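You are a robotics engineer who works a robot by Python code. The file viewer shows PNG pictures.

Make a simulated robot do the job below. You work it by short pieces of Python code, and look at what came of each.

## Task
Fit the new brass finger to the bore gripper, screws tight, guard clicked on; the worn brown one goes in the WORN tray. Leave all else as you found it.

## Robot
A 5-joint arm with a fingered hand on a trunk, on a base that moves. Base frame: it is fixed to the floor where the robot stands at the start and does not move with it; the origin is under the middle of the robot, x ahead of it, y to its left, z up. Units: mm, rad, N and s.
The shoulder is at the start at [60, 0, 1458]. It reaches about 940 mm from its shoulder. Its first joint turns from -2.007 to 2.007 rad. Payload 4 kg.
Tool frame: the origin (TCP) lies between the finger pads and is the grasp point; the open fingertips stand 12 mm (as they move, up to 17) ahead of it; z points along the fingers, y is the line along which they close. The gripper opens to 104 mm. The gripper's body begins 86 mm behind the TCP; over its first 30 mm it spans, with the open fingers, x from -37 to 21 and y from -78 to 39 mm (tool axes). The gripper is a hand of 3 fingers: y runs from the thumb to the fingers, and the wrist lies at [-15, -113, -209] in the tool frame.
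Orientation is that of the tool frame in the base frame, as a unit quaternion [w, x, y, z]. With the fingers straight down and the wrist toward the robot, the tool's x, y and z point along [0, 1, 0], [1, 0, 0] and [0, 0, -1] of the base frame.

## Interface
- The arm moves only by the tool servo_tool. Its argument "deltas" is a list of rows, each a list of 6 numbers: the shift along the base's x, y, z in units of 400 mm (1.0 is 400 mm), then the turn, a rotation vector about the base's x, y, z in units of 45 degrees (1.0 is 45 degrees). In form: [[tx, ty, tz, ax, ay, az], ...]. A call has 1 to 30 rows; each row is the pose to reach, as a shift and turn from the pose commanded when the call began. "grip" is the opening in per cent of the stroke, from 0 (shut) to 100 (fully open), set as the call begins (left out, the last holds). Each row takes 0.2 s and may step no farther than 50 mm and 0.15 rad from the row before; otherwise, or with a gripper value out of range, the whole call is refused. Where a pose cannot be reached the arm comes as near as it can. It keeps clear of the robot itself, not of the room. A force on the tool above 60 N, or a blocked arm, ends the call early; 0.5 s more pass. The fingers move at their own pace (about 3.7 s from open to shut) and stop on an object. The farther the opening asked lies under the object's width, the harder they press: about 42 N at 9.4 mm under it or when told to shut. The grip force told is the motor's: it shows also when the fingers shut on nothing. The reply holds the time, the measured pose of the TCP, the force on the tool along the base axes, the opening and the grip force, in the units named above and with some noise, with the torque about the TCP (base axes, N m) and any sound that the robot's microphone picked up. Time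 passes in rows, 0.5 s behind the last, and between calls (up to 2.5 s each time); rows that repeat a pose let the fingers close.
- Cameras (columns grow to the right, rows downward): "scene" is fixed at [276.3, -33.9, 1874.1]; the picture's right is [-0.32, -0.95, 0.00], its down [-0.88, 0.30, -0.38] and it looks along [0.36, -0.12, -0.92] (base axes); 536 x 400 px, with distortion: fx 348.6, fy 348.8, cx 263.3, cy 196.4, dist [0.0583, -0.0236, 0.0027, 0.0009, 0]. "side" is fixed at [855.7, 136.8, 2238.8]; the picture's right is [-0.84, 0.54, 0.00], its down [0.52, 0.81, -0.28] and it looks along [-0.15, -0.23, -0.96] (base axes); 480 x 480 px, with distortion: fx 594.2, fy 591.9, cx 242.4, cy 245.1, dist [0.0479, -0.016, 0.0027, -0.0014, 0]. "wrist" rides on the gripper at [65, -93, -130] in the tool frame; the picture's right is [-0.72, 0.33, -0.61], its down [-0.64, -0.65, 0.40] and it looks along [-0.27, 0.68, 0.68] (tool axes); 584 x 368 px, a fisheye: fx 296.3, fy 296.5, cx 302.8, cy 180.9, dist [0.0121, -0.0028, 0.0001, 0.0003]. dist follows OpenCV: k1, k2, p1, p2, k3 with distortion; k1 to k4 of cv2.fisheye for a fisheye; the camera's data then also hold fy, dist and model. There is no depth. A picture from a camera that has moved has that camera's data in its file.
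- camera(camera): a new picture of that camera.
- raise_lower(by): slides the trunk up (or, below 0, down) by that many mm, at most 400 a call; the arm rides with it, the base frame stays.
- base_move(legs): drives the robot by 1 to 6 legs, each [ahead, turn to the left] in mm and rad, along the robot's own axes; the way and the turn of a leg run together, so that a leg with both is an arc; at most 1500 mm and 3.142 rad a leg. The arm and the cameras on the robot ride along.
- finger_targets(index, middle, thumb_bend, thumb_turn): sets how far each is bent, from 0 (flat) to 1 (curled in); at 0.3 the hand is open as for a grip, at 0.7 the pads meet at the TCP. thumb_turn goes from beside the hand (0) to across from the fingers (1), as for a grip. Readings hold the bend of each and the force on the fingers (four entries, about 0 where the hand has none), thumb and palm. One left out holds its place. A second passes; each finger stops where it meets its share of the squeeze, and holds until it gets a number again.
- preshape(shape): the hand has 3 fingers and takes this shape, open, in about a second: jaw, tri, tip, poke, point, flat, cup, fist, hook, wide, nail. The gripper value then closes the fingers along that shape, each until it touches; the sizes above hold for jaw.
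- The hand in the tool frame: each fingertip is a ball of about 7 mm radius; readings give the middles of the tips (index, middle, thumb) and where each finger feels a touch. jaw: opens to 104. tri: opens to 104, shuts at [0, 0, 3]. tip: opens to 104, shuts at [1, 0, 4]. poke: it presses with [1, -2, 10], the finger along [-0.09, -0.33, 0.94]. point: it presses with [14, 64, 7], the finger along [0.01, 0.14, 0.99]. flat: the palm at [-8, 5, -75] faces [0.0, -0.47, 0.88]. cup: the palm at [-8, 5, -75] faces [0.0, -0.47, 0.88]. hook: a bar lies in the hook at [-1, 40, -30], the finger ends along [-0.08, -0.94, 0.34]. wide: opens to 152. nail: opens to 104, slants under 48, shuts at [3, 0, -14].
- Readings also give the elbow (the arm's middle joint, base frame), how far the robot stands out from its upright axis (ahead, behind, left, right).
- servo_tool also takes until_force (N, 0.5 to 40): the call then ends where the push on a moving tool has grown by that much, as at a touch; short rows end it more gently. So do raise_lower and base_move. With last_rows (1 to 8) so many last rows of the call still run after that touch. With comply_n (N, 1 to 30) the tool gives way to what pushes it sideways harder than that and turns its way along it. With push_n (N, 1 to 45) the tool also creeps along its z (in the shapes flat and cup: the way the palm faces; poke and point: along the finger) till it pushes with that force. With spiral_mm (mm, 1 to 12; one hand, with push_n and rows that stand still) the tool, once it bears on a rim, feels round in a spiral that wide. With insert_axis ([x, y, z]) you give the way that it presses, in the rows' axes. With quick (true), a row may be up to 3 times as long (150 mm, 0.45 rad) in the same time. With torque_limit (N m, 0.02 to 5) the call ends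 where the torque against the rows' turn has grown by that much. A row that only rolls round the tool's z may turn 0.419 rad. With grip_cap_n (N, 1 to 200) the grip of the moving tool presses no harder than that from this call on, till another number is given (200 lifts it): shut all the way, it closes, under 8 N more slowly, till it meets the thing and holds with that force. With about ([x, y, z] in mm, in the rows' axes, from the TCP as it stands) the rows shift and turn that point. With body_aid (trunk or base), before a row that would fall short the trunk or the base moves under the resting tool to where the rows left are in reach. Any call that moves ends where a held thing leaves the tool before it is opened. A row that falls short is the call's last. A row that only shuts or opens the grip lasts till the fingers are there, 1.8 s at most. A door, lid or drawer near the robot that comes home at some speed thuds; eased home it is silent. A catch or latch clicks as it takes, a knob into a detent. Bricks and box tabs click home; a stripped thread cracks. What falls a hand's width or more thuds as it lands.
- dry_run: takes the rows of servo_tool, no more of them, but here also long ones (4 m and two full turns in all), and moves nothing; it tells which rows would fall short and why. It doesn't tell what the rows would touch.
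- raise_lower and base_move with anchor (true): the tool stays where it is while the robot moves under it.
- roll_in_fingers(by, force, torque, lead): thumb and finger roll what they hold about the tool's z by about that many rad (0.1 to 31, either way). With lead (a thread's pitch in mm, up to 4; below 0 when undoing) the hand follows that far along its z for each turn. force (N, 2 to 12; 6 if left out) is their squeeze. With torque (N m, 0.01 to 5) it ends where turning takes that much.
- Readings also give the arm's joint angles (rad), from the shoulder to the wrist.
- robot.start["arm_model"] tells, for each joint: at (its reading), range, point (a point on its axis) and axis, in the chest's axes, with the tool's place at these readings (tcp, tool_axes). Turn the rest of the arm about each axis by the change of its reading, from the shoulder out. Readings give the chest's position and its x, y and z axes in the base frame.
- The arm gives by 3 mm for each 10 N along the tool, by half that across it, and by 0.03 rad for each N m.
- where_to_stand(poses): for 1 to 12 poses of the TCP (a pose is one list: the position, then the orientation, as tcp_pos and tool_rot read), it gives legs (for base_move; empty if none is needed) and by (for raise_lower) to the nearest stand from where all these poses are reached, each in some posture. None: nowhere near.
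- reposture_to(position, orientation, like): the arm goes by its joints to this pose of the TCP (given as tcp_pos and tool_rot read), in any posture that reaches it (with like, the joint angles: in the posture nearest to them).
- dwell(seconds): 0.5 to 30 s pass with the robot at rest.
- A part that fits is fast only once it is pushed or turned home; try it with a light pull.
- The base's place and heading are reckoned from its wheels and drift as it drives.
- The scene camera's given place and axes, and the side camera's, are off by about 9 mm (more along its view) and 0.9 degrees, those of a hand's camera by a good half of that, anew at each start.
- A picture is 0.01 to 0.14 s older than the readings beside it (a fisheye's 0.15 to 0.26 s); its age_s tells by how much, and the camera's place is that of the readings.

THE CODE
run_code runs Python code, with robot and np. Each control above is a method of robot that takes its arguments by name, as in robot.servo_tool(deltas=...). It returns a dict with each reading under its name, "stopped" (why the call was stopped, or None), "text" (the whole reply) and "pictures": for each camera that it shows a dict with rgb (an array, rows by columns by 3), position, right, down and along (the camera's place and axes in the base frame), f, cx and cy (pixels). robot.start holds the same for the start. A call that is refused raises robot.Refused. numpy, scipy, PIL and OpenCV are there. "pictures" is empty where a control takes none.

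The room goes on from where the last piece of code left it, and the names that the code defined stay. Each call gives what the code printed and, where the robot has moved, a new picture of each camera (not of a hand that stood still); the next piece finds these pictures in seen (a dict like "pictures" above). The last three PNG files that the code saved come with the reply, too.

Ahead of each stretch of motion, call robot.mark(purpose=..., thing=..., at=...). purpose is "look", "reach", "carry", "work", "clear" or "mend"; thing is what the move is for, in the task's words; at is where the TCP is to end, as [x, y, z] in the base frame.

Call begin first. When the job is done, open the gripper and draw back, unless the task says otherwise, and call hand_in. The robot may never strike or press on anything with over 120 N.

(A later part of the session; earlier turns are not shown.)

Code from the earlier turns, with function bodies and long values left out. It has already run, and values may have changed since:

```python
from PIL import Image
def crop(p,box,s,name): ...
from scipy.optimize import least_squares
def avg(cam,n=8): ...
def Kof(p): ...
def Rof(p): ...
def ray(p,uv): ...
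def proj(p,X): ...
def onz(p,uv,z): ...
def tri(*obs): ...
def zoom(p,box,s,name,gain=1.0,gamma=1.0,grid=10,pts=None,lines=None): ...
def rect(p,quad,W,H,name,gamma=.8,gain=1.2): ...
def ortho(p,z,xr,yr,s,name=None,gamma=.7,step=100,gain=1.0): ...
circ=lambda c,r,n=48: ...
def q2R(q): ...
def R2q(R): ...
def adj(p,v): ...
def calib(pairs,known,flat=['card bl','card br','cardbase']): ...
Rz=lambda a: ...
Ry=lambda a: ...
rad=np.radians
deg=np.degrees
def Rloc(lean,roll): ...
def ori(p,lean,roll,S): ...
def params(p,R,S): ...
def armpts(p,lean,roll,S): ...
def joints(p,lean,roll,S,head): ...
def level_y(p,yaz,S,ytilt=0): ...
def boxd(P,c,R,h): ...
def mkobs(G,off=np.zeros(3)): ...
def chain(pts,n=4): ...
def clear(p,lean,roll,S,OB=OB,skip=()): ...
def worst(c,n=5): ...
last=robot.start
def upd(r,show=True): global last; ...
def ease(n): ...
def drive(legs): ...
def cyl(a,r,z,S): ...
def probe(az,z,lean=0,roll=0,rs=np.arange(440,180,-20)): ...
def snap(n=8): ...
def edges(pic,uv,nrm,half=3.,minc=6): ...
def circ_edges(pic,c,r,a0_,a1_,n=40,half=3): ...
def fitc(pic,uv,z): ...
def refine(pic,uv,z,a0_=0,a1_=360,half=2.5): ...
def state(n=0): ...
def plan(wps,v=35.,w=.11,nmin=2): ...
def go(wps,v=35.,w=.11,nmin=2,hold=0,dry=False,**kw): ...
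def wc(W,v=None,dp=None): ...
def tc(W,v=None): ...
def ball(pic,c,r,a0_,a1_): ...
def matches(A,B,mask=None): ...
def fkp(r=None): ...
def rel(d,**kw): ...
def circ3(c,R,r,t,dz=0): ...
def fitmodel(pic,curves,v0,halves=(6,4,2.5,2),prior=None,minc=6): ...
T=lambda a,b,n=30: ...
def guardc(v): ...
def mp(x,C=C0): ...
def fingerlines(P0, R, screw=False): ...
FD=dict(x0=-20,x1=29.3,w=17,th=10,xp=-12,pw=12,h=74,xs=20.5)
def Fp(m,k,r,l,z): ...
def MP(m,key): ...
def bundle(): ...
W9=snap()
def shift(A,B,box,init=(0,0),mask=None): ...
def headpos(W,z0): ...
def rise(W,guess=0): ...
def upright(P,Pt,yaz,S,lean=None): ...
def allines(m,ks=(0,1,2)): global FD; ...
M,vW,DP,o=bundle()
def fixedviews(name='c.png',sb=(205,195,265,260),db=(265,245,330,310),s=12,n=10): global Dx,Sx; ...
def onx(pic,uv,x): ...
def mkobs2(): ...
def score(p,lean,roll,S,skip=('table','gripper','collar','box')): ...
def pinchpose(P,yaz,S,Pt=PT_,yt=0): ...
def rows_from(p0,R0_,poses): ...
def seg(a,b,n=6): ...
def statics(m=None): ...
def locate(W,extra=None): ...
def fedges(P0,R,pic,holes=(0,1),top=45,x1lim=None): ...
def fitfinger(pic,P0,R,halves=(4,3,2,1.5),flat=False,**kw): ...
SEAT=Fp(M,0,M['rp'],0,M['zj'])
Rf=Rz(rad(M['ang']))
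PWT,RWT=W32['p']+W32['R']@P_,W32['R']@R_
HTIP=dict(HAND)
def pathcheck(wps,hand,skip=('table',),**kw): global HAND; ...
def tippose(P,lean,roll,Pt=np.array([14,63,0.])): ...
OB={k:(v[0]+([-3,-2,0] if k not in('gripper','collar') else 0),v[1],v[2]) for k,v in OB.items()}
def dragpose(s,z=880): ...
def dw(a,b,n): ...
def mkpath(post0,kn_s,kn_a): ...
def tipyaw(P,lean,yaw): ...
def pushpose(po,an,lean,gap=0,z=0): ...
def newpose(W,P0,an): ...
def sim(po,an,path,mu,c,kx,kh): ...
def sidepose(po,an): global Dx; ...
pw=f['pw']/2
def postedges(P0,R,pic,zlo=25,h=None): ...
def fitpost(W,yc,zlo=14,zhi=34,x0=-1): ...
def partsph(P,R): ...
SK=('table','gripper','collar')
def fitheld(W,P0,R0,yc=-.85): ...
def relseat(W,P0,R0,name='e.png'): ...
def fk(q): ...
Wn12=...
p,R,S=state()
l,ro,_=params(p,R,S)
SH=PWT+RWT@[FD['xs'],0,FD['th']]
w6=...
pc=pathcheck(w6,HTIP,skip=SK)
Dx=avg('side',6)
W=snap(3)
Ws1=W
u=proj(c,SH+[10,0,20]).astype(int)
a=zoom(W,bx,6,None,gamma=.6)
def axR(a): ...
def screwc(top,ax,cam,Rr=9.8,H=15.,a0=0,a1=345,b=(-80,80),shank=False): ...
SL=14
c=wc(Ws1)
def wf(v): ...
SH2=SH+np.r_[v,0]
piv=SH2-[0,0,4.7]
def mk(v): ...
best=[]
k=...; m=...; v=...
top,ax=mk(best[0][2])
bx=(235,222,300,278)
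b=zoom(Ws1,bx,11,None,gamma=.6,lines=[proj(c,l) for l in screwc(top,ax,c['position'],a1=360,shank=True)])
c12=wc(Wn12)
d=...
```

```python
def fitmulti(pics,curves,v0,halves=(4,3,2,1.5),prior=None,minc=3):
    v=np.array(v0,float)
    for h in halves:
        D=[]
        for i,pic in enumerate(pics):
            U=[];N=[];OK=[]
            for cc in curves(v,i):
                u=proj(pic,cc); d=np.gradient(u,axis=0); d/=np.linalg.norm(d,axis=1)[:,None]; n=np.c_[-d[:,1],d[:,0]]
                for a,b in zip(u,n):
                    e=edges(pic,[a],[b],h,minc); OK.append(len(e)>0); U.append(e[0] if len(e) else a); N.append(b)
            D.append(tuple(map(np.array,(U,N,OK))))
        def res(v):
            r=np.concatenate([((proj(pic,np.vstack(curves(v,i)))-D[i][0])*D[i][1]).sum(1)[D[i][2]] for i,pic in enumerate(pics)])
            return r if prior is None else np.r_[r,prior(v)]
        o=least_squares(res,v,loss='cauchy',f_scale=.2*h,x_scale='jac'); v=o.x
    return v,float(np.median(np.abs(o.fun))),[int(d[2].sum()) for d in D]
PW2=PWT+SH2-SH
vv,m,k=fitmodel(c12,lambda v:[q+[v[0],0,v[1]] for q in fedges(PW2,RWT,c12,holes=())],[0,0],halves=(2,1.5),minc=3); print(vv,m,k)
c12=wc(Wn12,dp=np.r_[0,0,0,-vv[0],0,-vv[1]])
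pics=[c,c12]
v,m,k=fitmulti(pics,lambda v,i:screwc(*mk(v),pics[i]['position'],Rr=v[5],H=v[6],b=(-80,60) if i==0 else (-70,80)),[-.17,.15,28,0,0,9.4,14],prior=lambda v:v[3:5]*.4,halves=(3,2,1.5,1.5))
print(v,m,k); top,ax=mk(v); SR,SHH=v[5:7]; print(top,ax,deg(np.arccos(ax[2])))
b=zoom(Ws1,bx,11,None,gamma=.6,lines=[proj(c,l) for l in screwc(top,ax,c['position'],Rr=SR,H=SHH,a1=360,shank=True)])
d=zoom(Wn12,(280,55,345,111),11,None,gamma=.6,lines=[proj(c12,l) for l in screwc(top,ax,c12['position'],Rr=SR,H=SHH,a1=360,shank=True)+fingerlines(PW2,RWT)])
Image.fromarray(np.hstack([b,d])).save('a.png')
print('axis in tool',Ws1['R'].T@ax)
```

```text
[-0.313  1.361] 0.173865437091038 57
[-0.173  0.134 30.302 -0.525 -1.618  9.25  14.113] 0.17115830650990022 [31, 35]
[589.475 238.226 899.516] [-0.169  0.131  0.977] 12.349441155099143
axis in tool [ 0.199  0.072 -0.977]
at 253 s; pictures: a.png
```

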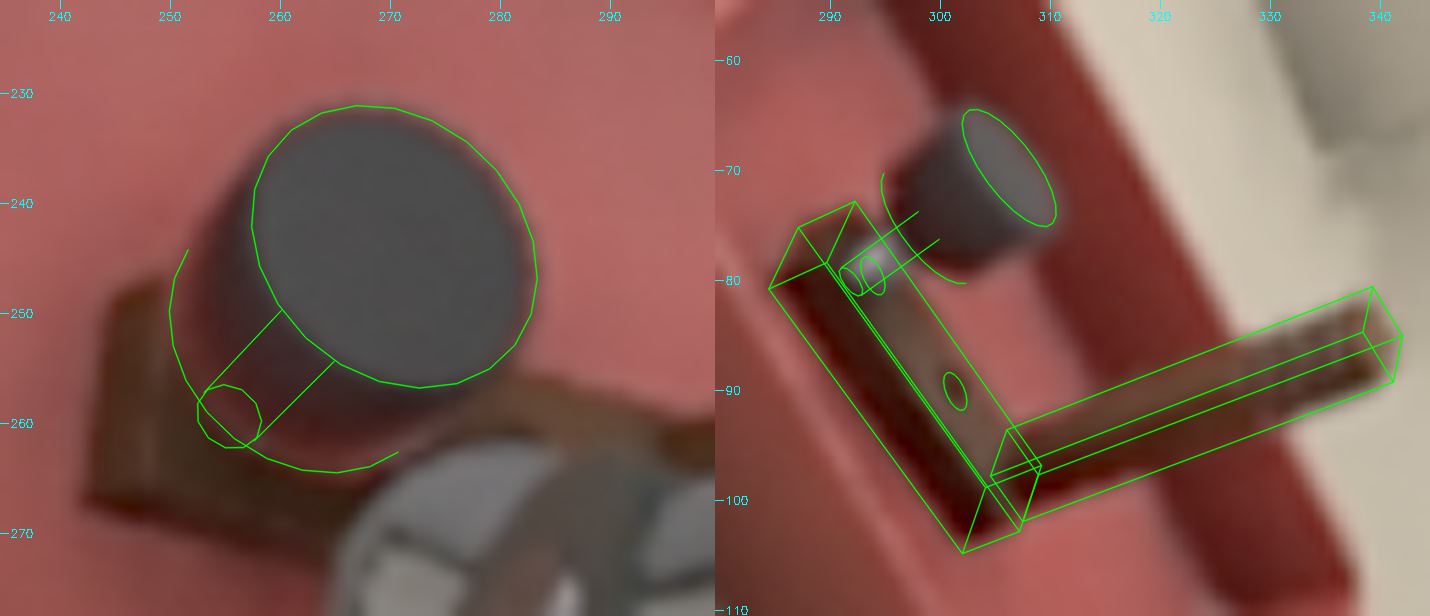

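```python
def axispose(P,ax,Pt=np.array([.5,-1.,3.5]),zt=np.array([0,0,-1.])):
    S=state()[2]; p=np.array(P,float)
    for i in range(4):
        l,ro=least_squares(lambda v:ori(p,v[0],v[1],S)[0]@zt-ax,[0,0]).x; p=np.array(P)-ori(p,l,ro,S)[0]@Pt
    return p,l,ro
tQ=axispose(top-6.5*ax,ax); print(tQ)
w7=[(tQ[0]+16*ax,tQ[1],tQ[2]),tQ]
print(pathcheck(w7,HTIP,skip=SK))
r=go(w7,v=7,w=.08)
W=snap(3); Ws2=W; c2_=wc(W)
bx=(255,190,335,290)
a=zoom(W,bx,7,None,gamma=.6); b=zoom(W,bx,7,None,gamma=.6,lines=[proj(c2_,l) for l in screwc(top,ax,c2_['position'],Rr=SR,H=SHH,a1=360,shank=True)+fingerlines(PW2,RWT)],pts=proj(tc(W),W['tips']))
d=zoom(W9,bx,7,None,gamma=.6)
Image.fromarray(np.hstack([a,b,d])).save('a.png')
print('head middle in tool',W['R'].T@(top-6.5*ax-W['p']),W['R'].T@ax)
```

```text
(array([590.497, 238.825, 896.541]), np.float64(-0.10605153637898186), np.float64(-0.33819869516774664))
[(('middle', 'wornpost'), 21, [592.0, 236.0, 924.0]), (('index', 'wornpost'), 23, [592.0, 236.0, 926.0]), (('thumb', 'wornpost'), 32, [590.0, 239.0, 897.0]), (('palm', 'wornpost'), 43, [590.0, 239.0, 897.0]), (('wrist', 'wornpost'), 100, [590.0, 239.0, 897.0]), (('cam', 'wornpost'), 146, [590.0, 239.0, 897.0])]
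time_s: 254.9 | tcp_pos: [590.4, 239.2, 895.0] | wrist_force: [0.1, 0.7, 0.0] | torque: [-0.01, 0.02, 0.02] | width: 36.5 | grip_force: 0.0 | shape: tip | bend: [0.56, 0.93, 0.56, 1.0] | finger forces: [0.0, 0.1, 0.1, 0.0, 0.1, 0.0] | fingertips: [[-0.1, 24.0, 4.3], [-8.5, -4.6, -47.1], [0.3, -26.1, 3.3]] | joint angles: [-0.937, 1.517, 0.0, 1.281, 0.0, -0.195, -0.337]
   >> None ["joints allow a turn about the tool's z of: [0.0, 0.0]"]
head middle in tool [ 0.139 -1.566  2.062] [ 0.001 -0.001 -1.   ]
at 255 s; pictures: scene, wrist, side, a.png
```

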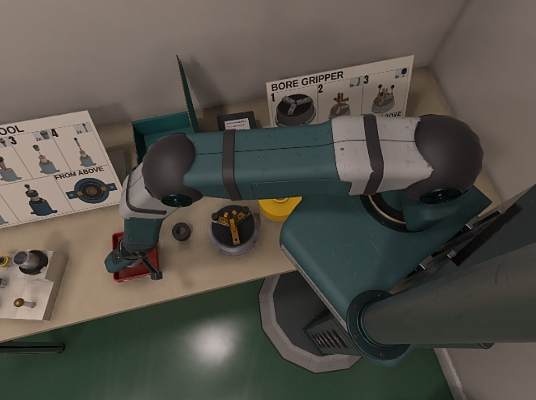

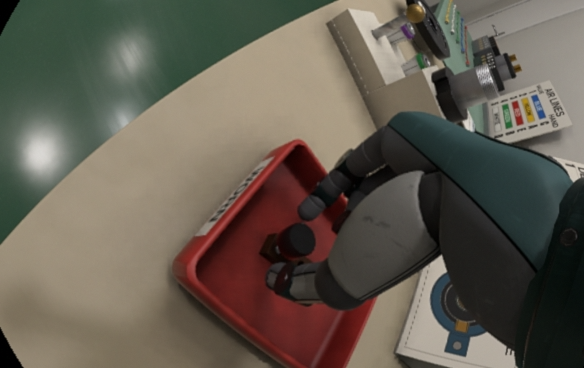

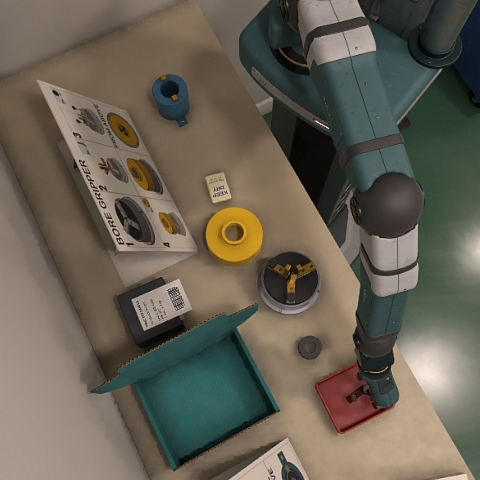

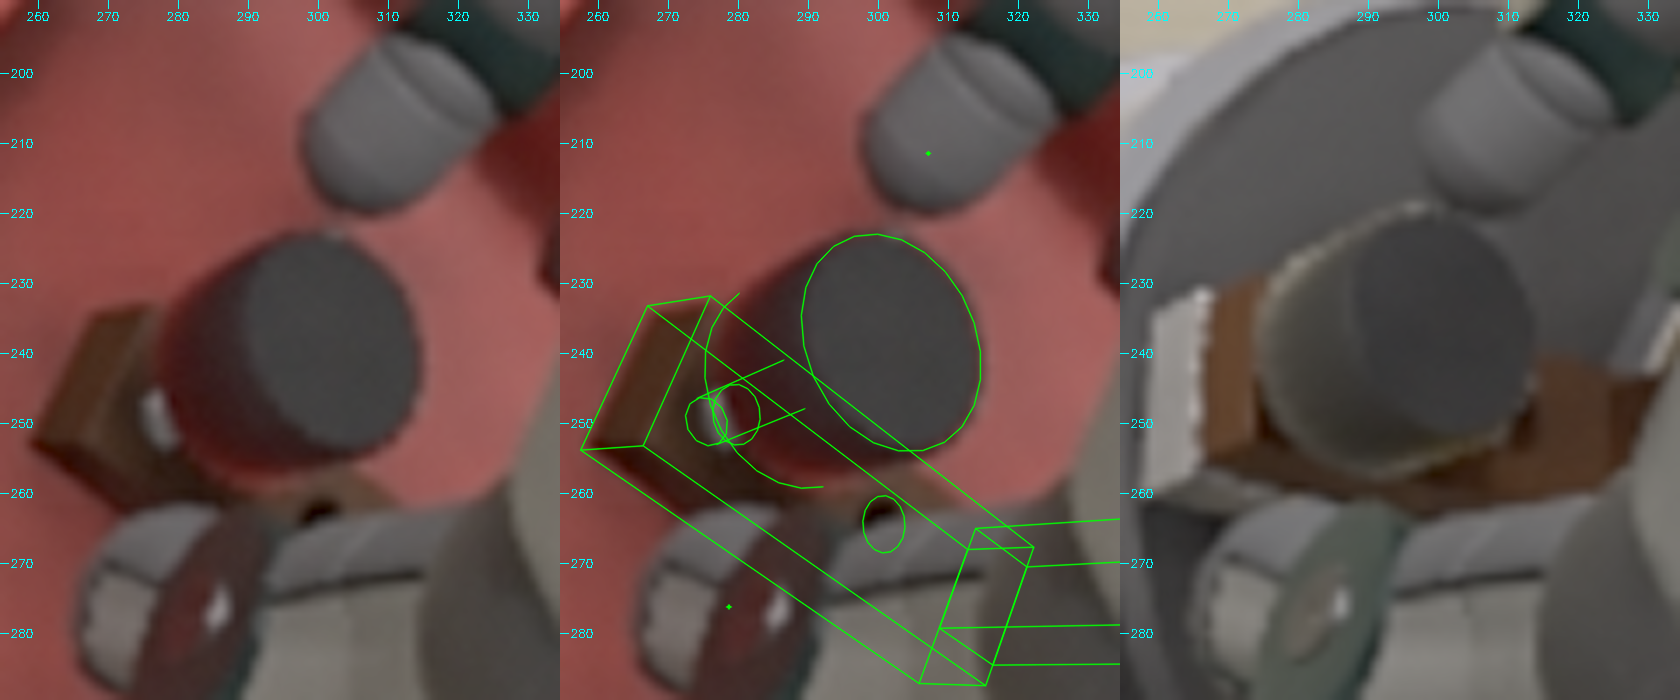

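```python
upd(robot.servo_tool(deltas=[[0]*6],grip=0,grip_cap_n=9))
W=snap(3); Ws3=W; c2_=wc(W)
a=zoom(Ws2,bx,7,None,gamma=.6); b=zoom(W,bx,7,None,gamma=.6,pts=proj(tc(W),W['tips']))
Image.fromarray(np.hstack([a,b])).save('a.png')
```

```text
time_s: 256.8 | tcp_pos: [590.3, 239.3, 895.0] | wrist_force: [0.2, 0.4, 0.2] | torque: [-0.05, -0.03, 0.0] | width: 17.0 | grip_force: 9.0 | shape: tip | bend: [0.64, 0.97, 0.63, 1.0] | finger forces: [7.1, 0.1, 0.0, 0.1, 7.0, 0.0] | fingertips: [[1.0, 14.0, 3.8], [-9.5, -2.5, -53.1], [0.6, -15.1, 3.0]] | joint angles: [-0.937, 1.517, 0.0, 1.281, 0.0, -0.195, -0.337]
   >> None ['mean force: [-0.1, 0.29, 0.08]', 'touch: [[-0.1, 10.6, 3.8], -, [0.0, -10.1, 2.0]]', "joints allow a turn about the tool's z of: [0.0, 0.0]"]
at 257 s; pictures: scene, wrist, side, a.png
```

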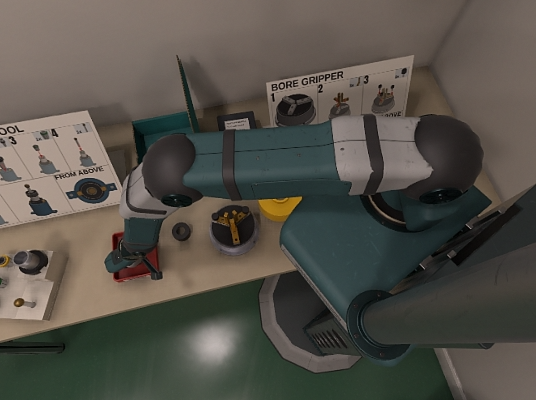

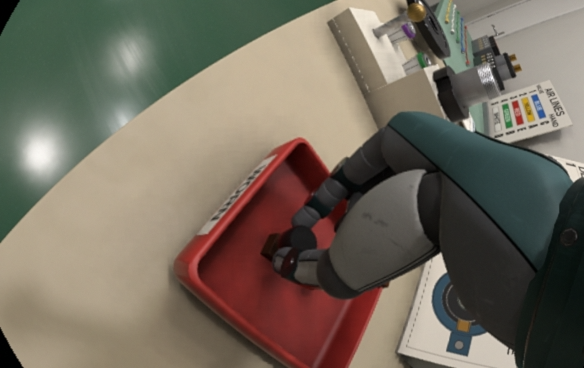

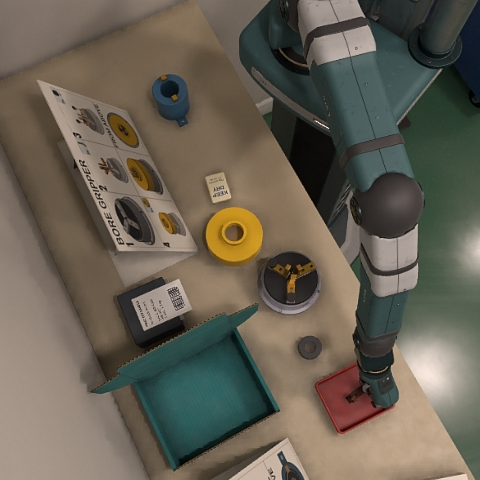

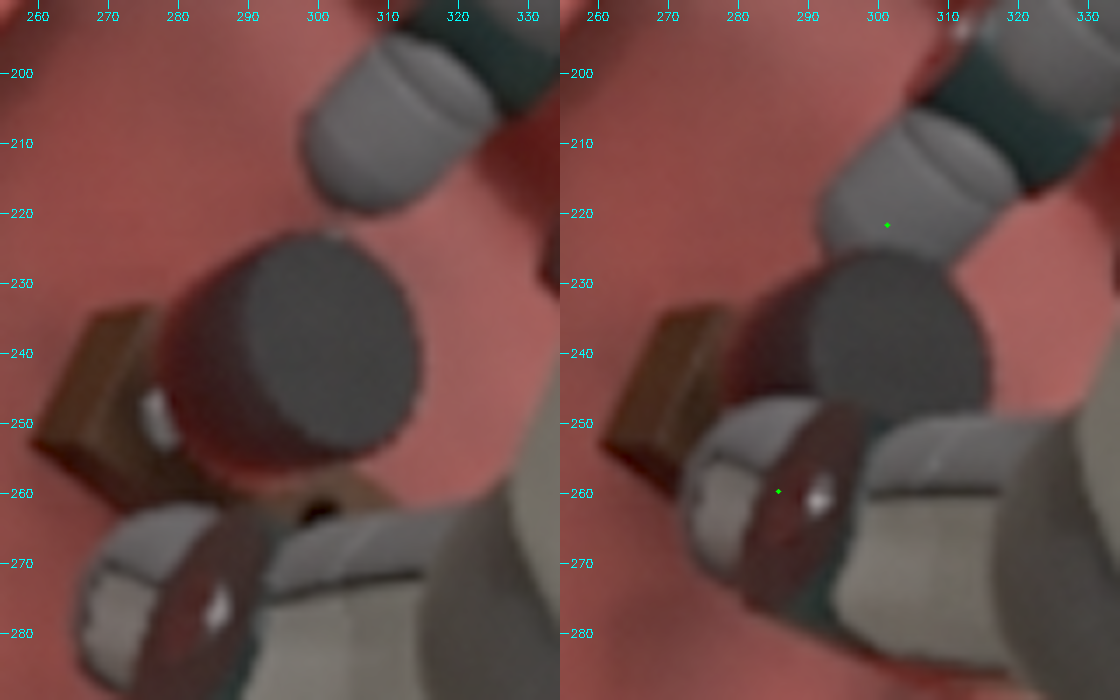

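```python
def headtool(W,yc,x0=(-1,-3),arcs=((-50,40),(100,290)),ax=np.array([0,0,-1.])):
    c=tc(W)
    def cv(v):
        top=np.array([v[0],yc,v[1]]); vv=c['position']-top; x=vv-ax*(vv@ax); x/=np.linalg.norm(x); Rm=np.c_[x,np.cross(ax,x),ax]
        return [circ3(top,Rm,v[2],T(a,b,max(6,(b-a)//10))) for a,b in arcs]
    v,m,k=fitmodel(c,cv,[*x0,9.3],halves=(4,3,2,1.5),minc=2,prior=lambda v:[(v[2]-9.3)*3])
    return v,round(m,2),k,[proj(c,l) for l in cv(v)]
for yc in(-1,0): 
    o=headtool(Ws3,yc,arcs=((-240,10),)); print(yc,o[:3])
print(headtool(Ws2,-1,arcs=((-180,170),))[:3], headtool(W9,-1.2,arcs=((-240,10),))[:3])
zoom(Ws3,bx,8,'a.png',gamma=.6,lines=o[3]);
```

```text
-1 (array([-2.003, -3.092,  9.641]), 0.13, 22)
0 (array([-2.736, -1.71 ,  9.749]), 0.12, 22)
(array([-0.162, -4.314,  9.275]), 0.09, 30) (array([ 2.018, -5.476,  9.265]), 0.12, 21)
at 257 s; pictures: a.png
```

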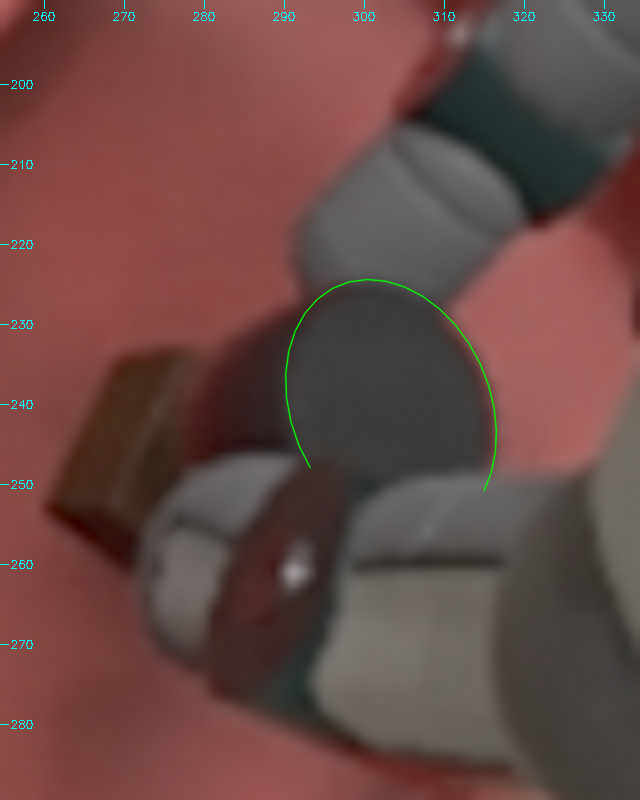

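```python
p,R,S=state(); l,ro,_=params(p,R,S)
ax2=ax-.05*R[:,0]; ax2/=np.linalg.norm(ax2)
robot.mark(purpose='carry',thing='screw',at=[552.,-47.5,959.])
r=go([(p+17*ax2,l,ro)],v=3.5)
W=snap(3); Ws4=W; c2_=wc(W)
o=headtool(W,-.5,arcs=((-240,10),)); print(o[:3])
bx=(235,190,335,290)
a=zoom(W,bx,7,None,gamma=.6); b=zoom(W,bx,7,None,gamma=.6,lines=[proj(c2_,l) for l in fingerlines(PW2,RWT)]+o[3])
Image.fromarray(np.hstack([a,b])).save('a.png')
```

```text
time_s: 258.2 | tcp_pos: [588.3, 242.4, 913.4] | wrist_force: [-0.2, -1.2, -1.1] | torque: [-0.03, 0.03, -0.02] | width: 15.8 | grip_force: 9.2 | shape: tip | bend: [0.64, 1.0, 0.64, 1.0] | finger forces: [7.3, 0.0, 0.1, 0.0, 7.4, 0.0] | fingertips: [[1.0, 14.0, 3.8], [-7.9, -2.3, -59.3], [0.6, -15.1, 3.0]] | joint angles: [-0.942, 1.466, 0.0, 1.328, 0.0, -0.192, -0.332]
   >> None ['touch: [[0.1, 9.8, 3.4], -, [-0.7, -10.1, 2.9]]', "joints allow a turn about the tool's z of: [0.0, 0.0]"]
(array([-2.392, -2.135,  9.717]), 0.12, 19)
at 258 s; pictures: scene, wrist, side, a.png
```

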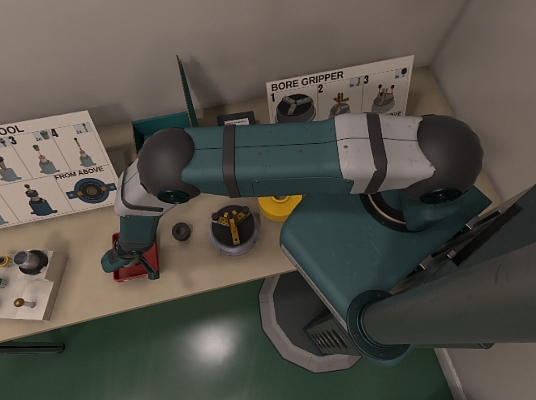

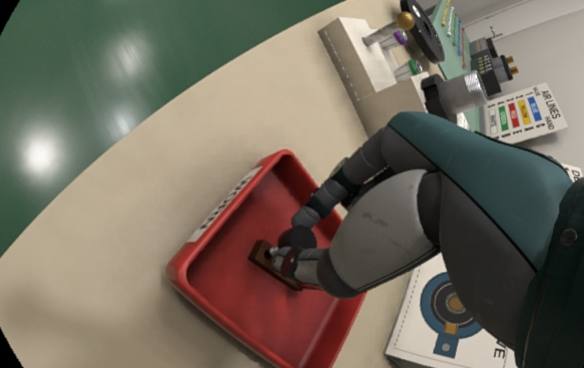

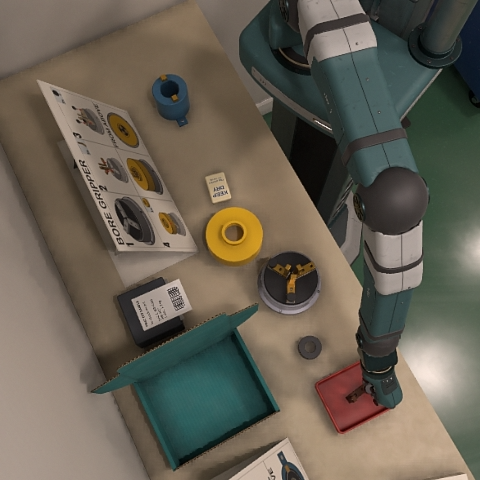

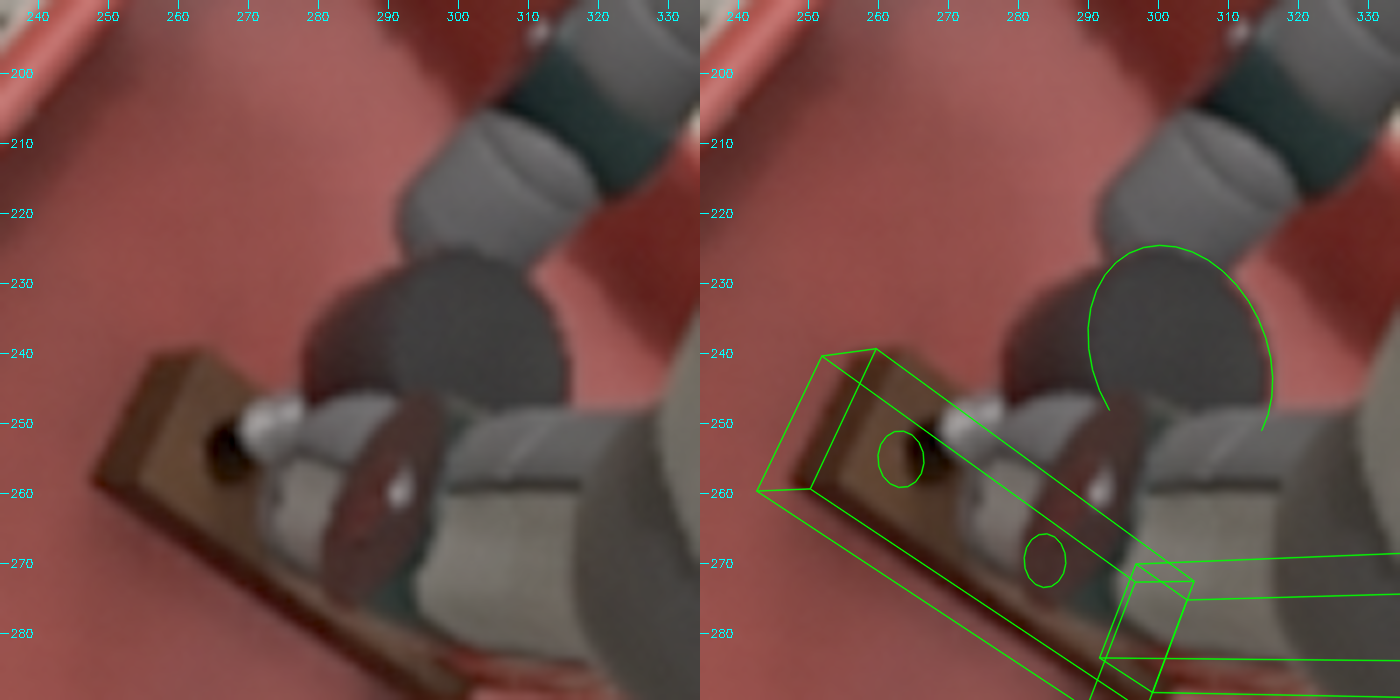

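```python
W=snap(6); Ws4=W; c=tc(W)
def ray(c,u):
    o=least_squares(lambda v:proj(c,c['position']+150*(c['along']+v[0]*c['right']+v[1]*c['down']))-u,[0,0]); d=c['along']+o.x[0]*c['right']+o.x[1]*c['down']; return d/np.linalg.norm(d)
topT=np.array([-2.3,-.5,-2.3])
for u in [(272.3,251),(273,251),(272.3,250.3)]:
    d=ray(c,np.array(u))
    for L in (30,32,34.6,37):
        o=least_squares(lambda t:np.linalg.norm(c['position']+t[0]*d-topT)-L,[205]); tip=c['position']+o.x[0]*d; print(u,L,tip.round(1),o.fun.round(1))
def scr(top,tip,cam):
    ax=(top-tip)/np.linalg.norm(top-tip); v=cam-top; x=v-ax*(v@ax); x/=np.linalg.norm(x); Rm=np.c_[x,np.cross(ax,x),ax]
    return [circ3(top,Rm,9.3,T(0,360,24)),circ3(top-14*ax,Rm,9.3,T(-90,90,12)),circ3(tip,Rm,2.5,T(0,360,12))]+[np.array([top+s*9.3*Rm[:,1],top-14*ax+s*9.3*Rm[:,1]]) for s in(-1,1)]+[np.array([top-14*ax+s*2.5*Rm[:,1],tip+s*2.5*Rm[:,1]]) for s in(-1,1)]
d=ray(c,np.array([272.3,251])); ims=[zoom(W,(260,218,320,262),10,None,gamma=.6)]
for L in (31,34.6):
    o=least_squares(lambda t:np.linalg.norm(c['position']+t[0]*d-topT)-L,[205]); tip=c['position']+o.x[0]*d
    ims.append(zoom(W,(260,218,320,262),10,None,gamma=.6,lines=[proj(c,l) for l in scr(topT,tip,c['position'])]))
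Image.fromarray(np.hstack(ims)).save('a.png')
```

```text
(272.3, 251) 30 [ 0.1 -1.4 27.6] [0.]
(272.3, 251) 32 [-0.8 -0.2 29.7] [0.]
(272.3, 251) 34.6 [-1.8  1.3 32.3] [0.]
(272.3, 251) 37 [-2.8  2.6 34.6] [0.]
(273, 251) 30 [-0.4 -1.1 27.6] [-0.]
(273, 251) 32 [-1.2  0.1 29.7] [0.]
(273, 251) 34.6 [-2.3  1.6 32.2] [0.]
(273, 251) 37 [-3.3  2.9 34.5] [-0.]
(272.3, 250.3) 30 [ 0.3 -1.  27.6] [-0.]
(272.3, 250.3) 32 [-0.5  0.2 29.6] [0.]
(272.3, 250.3) 34.6 [-1.6  1.7 32.2] [0.]
(272.3, 250.3) 37 [-2.6  3.  34.5] [-0.]
at 258 s; pictures: a.png
```

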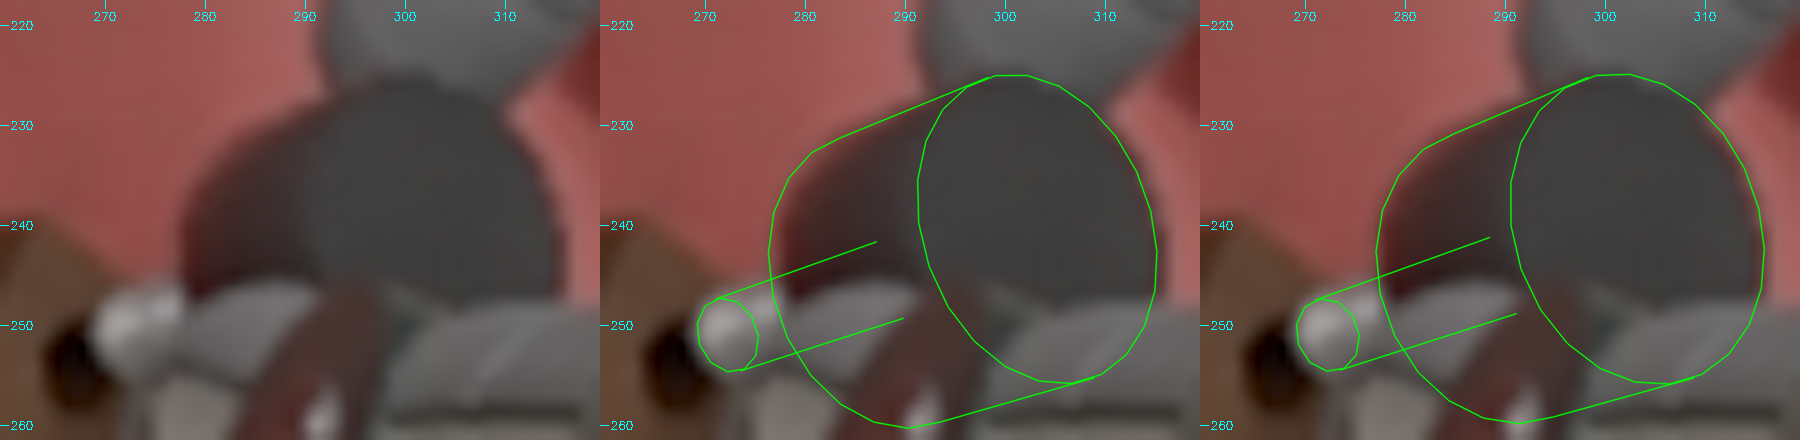

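```python
TIP=np.array([-1.3,.3,29.5])
HOLE=SEAT+Rf@[FD['xs'],.6,FD['th']]; print(HOLE)
p,R,S=state(); l,ro,_=params(p,R,S)
tA=tippose(HOLE+[0,0,9],0,0,TIP); print(tA)
w8=[(p+[-5,-4,28],l*.8,ro*.8),((572,170,975),-.03,-.12),((556,30,1000),0,0),((551,-35,995),0,0),tA]
print(pathcheck(w8,HTIP,skip=SK))
r=go(w8,v=26,w=.08)
W=snap(4); Ws5=W
def tipview(W,name='a.png'):
    dp,m2,k2=locate(W); cw=wc(W,dp=dp); c=tc(W)
    print('dp',dp[3:],m2,k2,'tip rel hole',W['p']+dp[3:]+W['R']@TIP-HOLE, 'fk',(lambda P,R:P+R@TIP-HOLE)(*fk(last['joint angles'])))
    bx=(235,205,335,290)
    a=zoom(W,bx,8,None,gamma=.7); b=zoom(W,bx,8,None,gamma=.7,lines=[proj(cw,l) for l in fingerlines(SEAT+Rf@[0,.6,0],Rf)]+[proj(c,l) for l in scr(topT,TIP,c['position'])])
    Image.fromarray(np.hstack([a,b])).save(name)
tipview(W)
```

```text
[551.792 -47.895 940.794]
(array([550.502, -47.557, 979.294]), 0, 0)
[(('middle', 'post0'), 11, [551.0, -48.0, 979.0]), (('index', 'post0'), 21, [551.0, -48.0, 979.0]), (('middle', 'post2'), 24, [551.0, -48.0, 979.0]), (('middle', 'wornpost'), 27, [587.0, 242.0, 919.0]), (('middle', 'post1'), 32, [551.0, -48.0, 979.0]), (('thumb', 'post0'), 32, [552.0, -21.0, 996.0])]
time_s: 261.3 | tcp_pos: [551.2, -47.2, 978.8] | wrist_force: [0.4, -0.1, -0.5] | torque: [0.02, -0.01, -0.02] | width: 15.8 | grip_force: 8.8 | shape: tip | bend: [0.64, 1.0, 0.64, 1.0] | finger forces: [7.3, 0.1, 0.0, 0.0, 7.4, 0.1] | fingertips: [[1.0, 14.0, 3.8], [-7.9, -2.3, -59.3], [0.6, -15.1, 3.0]] | joint angles: [-0.745, 1.302, 0.0, 2.379, 0.0, -1.187, -0.009]
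   >> None ['touch: [[-0.8, 10.1, 3.9], -, [-0.5, -9.9, 3.3]]', "joints allow a turn about the tool's z of: [0.0, 0.0]"]
dp [ 2.686  1.386 -0.417] 0.2634617160130411 34 tip rel hole [3.543 1.65  8.098] fk [ 1.98  -0.444 10.072]
at 261 s; pictures: scene, wrist, side, a.png
```

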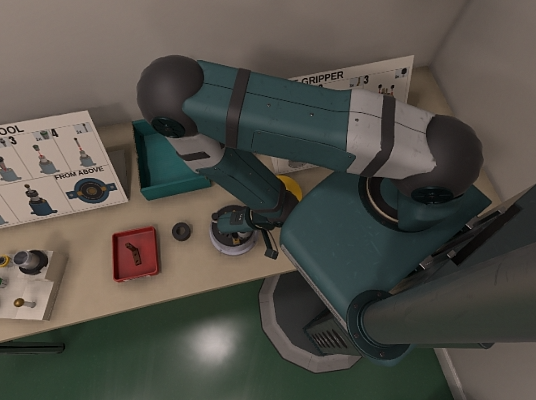

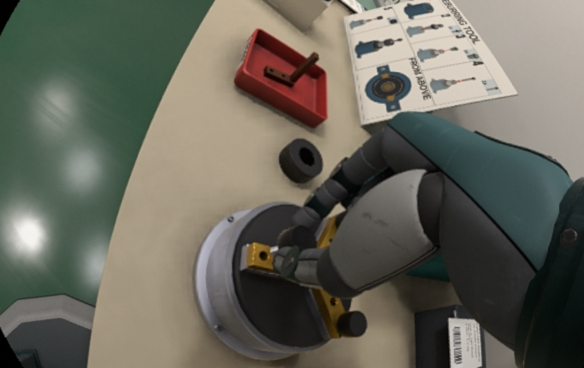

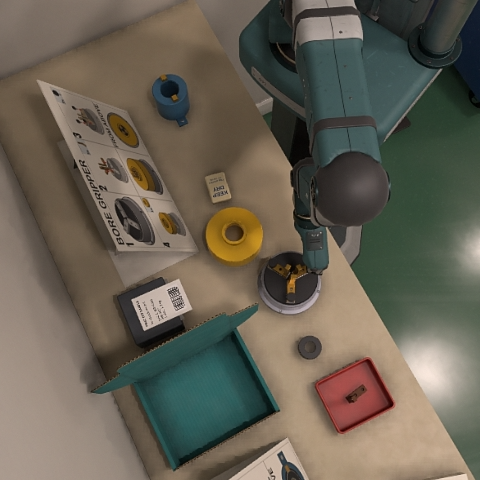

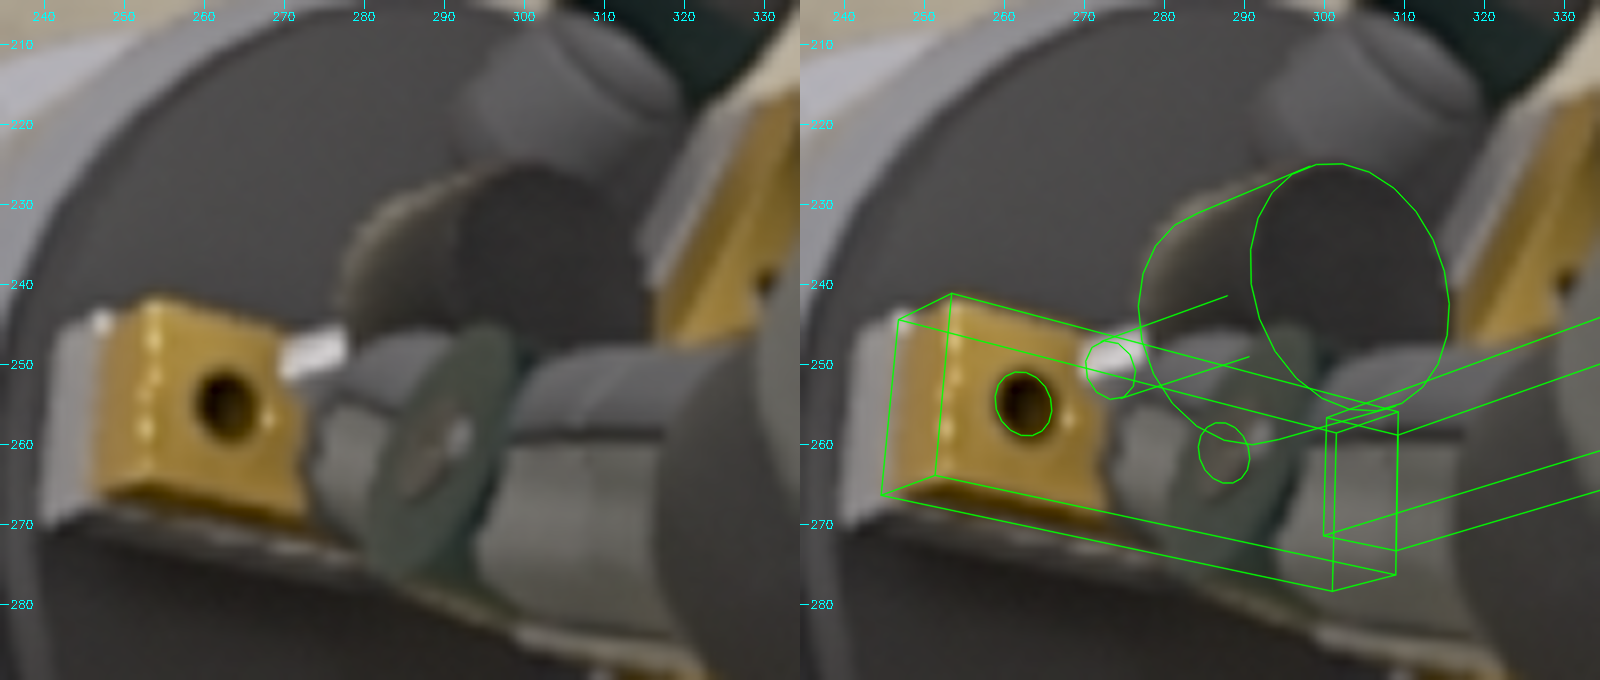

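```python
W=snap(6); Ws5=W; c=tc(W)
def attz(c,u,z):
    d=ray(c,np.array(u,float)); return c['position']+d*(z-c['position'][2])/d[2]
def holetool(W,z):
    c=tc(W); h0=attz(c,(263.2,255.5),37.6)
    v,m,k=fitmodel(c,lambda v:[circ3([v[0],v[1],z],np.eye(3),v[2],T(0,345,24))],[*h0[:2],3],halves=(3,2,1.5),minc=4); return v,m,k
print(holetool(W,37.6),attz(c,(263.2,255.5),37.6))
for u in[(272.5,251),(273,250.7),(273,251.3)]: print(attz(c,u,31.8))
tp=attz(c,(272.8,251),31.8)
a=zoom(W,(252,238,288,268),22,None,gamma=.7,grid=5); b=zoom(W,(252,238,288,268),22,None,gamma=.7,grid=5,lines=[proj(c,l) for l in scr(topT,tp,c['position'])])
Image.fromarray(np.hstack([a,b])).save('a.png')
```

```text
(array([ 0.659, -2.801,  3.155]), 0.0512982445579714, 24) [ 0.48  -2.767 37.6  ]
[-1.79   1.105 31.8  ]
[-2.022  1.527 31.8  ]
[-2.211  1.152 31.8  ]
at 261 s; pictures: a.png
```

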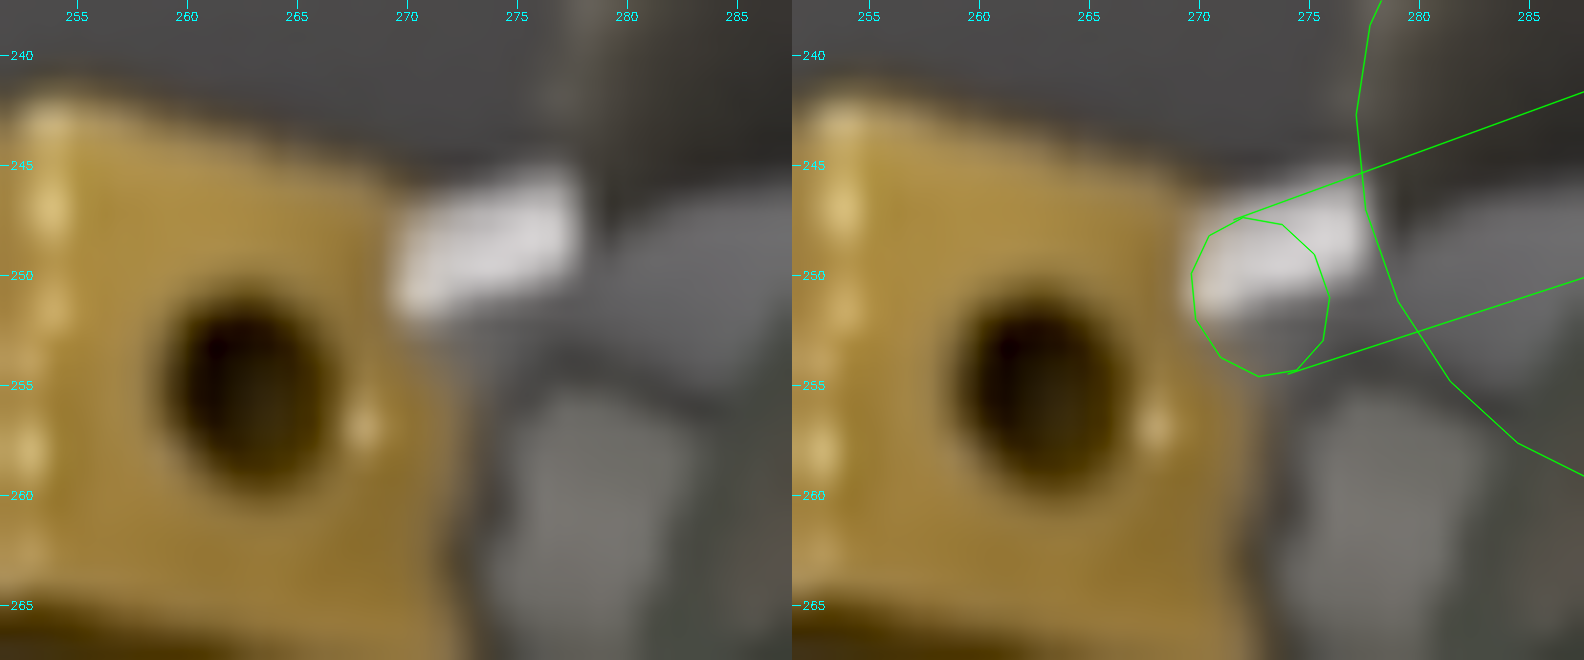

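```python
p,R,S=state()
print(W9['p'],locate(W9))
r=rel(R@np.array([2.3,-3.6,3.5]),v=2.5)
W=snap(4); Ws6=W; c=tc(W)
def holetool(W,z,u0):
    c=tc(W); h0=attz(c,u0,z)
    v,m,k=fitmodel(c,lambda v:[circ3([v[0],v[1],z],np.eye(3),3.15,T(-130,90,20))],h0[:2],halves=(3,2,1.5),minc=4); return v,m,k
hv=holetool(W,34.6,(270.5,252)); print(hv)
TIP=np.array([-2,1.2,31.8]); tipview(W,'b.png')
a=zoom(W,(252,238,288,268),22,None,gamma=.7,grid=5); b=zoom(W,(252,238,288,268),22,None,gamma=.7,grid=5,lines=[proj(c,l) for l in scr(topT,TIP,c['position'])+[circ3([*hv[0],34.6],np.eye(3),3.15,T(0,360,24))]])
Image.fromarray(np.hstack([a,b])).save('a.png')
```

```text
[553.  -48.1 954.2] (array([ 0.   ,  0.   ,  0.   ,  1.155,  0.268, -1.731]), 0.27080068444237976, 25)
time_s: 262.2 | tcp_pos: [547.3, -51.0, 976.5] | wrist_force: [0.2, -0.1, -0.9] | torque: [-0.02, -0.02, -0.01] | width: 15.8 | grip_force: 9.1 | shape: tip | bend: [0.64, 1.0, 0.64, 1.0] | finger forces: [7.1, 0.0, 0.0, 0.1, 7.3, 0.1] | fingertips: [[1.0, 14.0, 3.8], [-7.9, -2.3, -59.3], [0.6, -15.1, 3.0]] | joint angles: [-0.754, 1.318, 0.0, 2.377, 0.0, -1.201, -0.01]
   >> None ['touch: [[-0.4, 10.1, 3.7], -, [0.3, -10.1, 2.7]]', "joints allow a turn about the tool's z of: [0.0, 0.0]"]
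(array([-3.622,  3.277]), 0.038958384730834406, 18)
dp [ 2.719  0.302 -3.652] 0.280531401660839 24 tip rel hole [ 0.724 -2.736  0.267] fk [-1.083 -2.128  4.501]
at 262 s; pictures: scene, wrist, side, b.png, a.png
```

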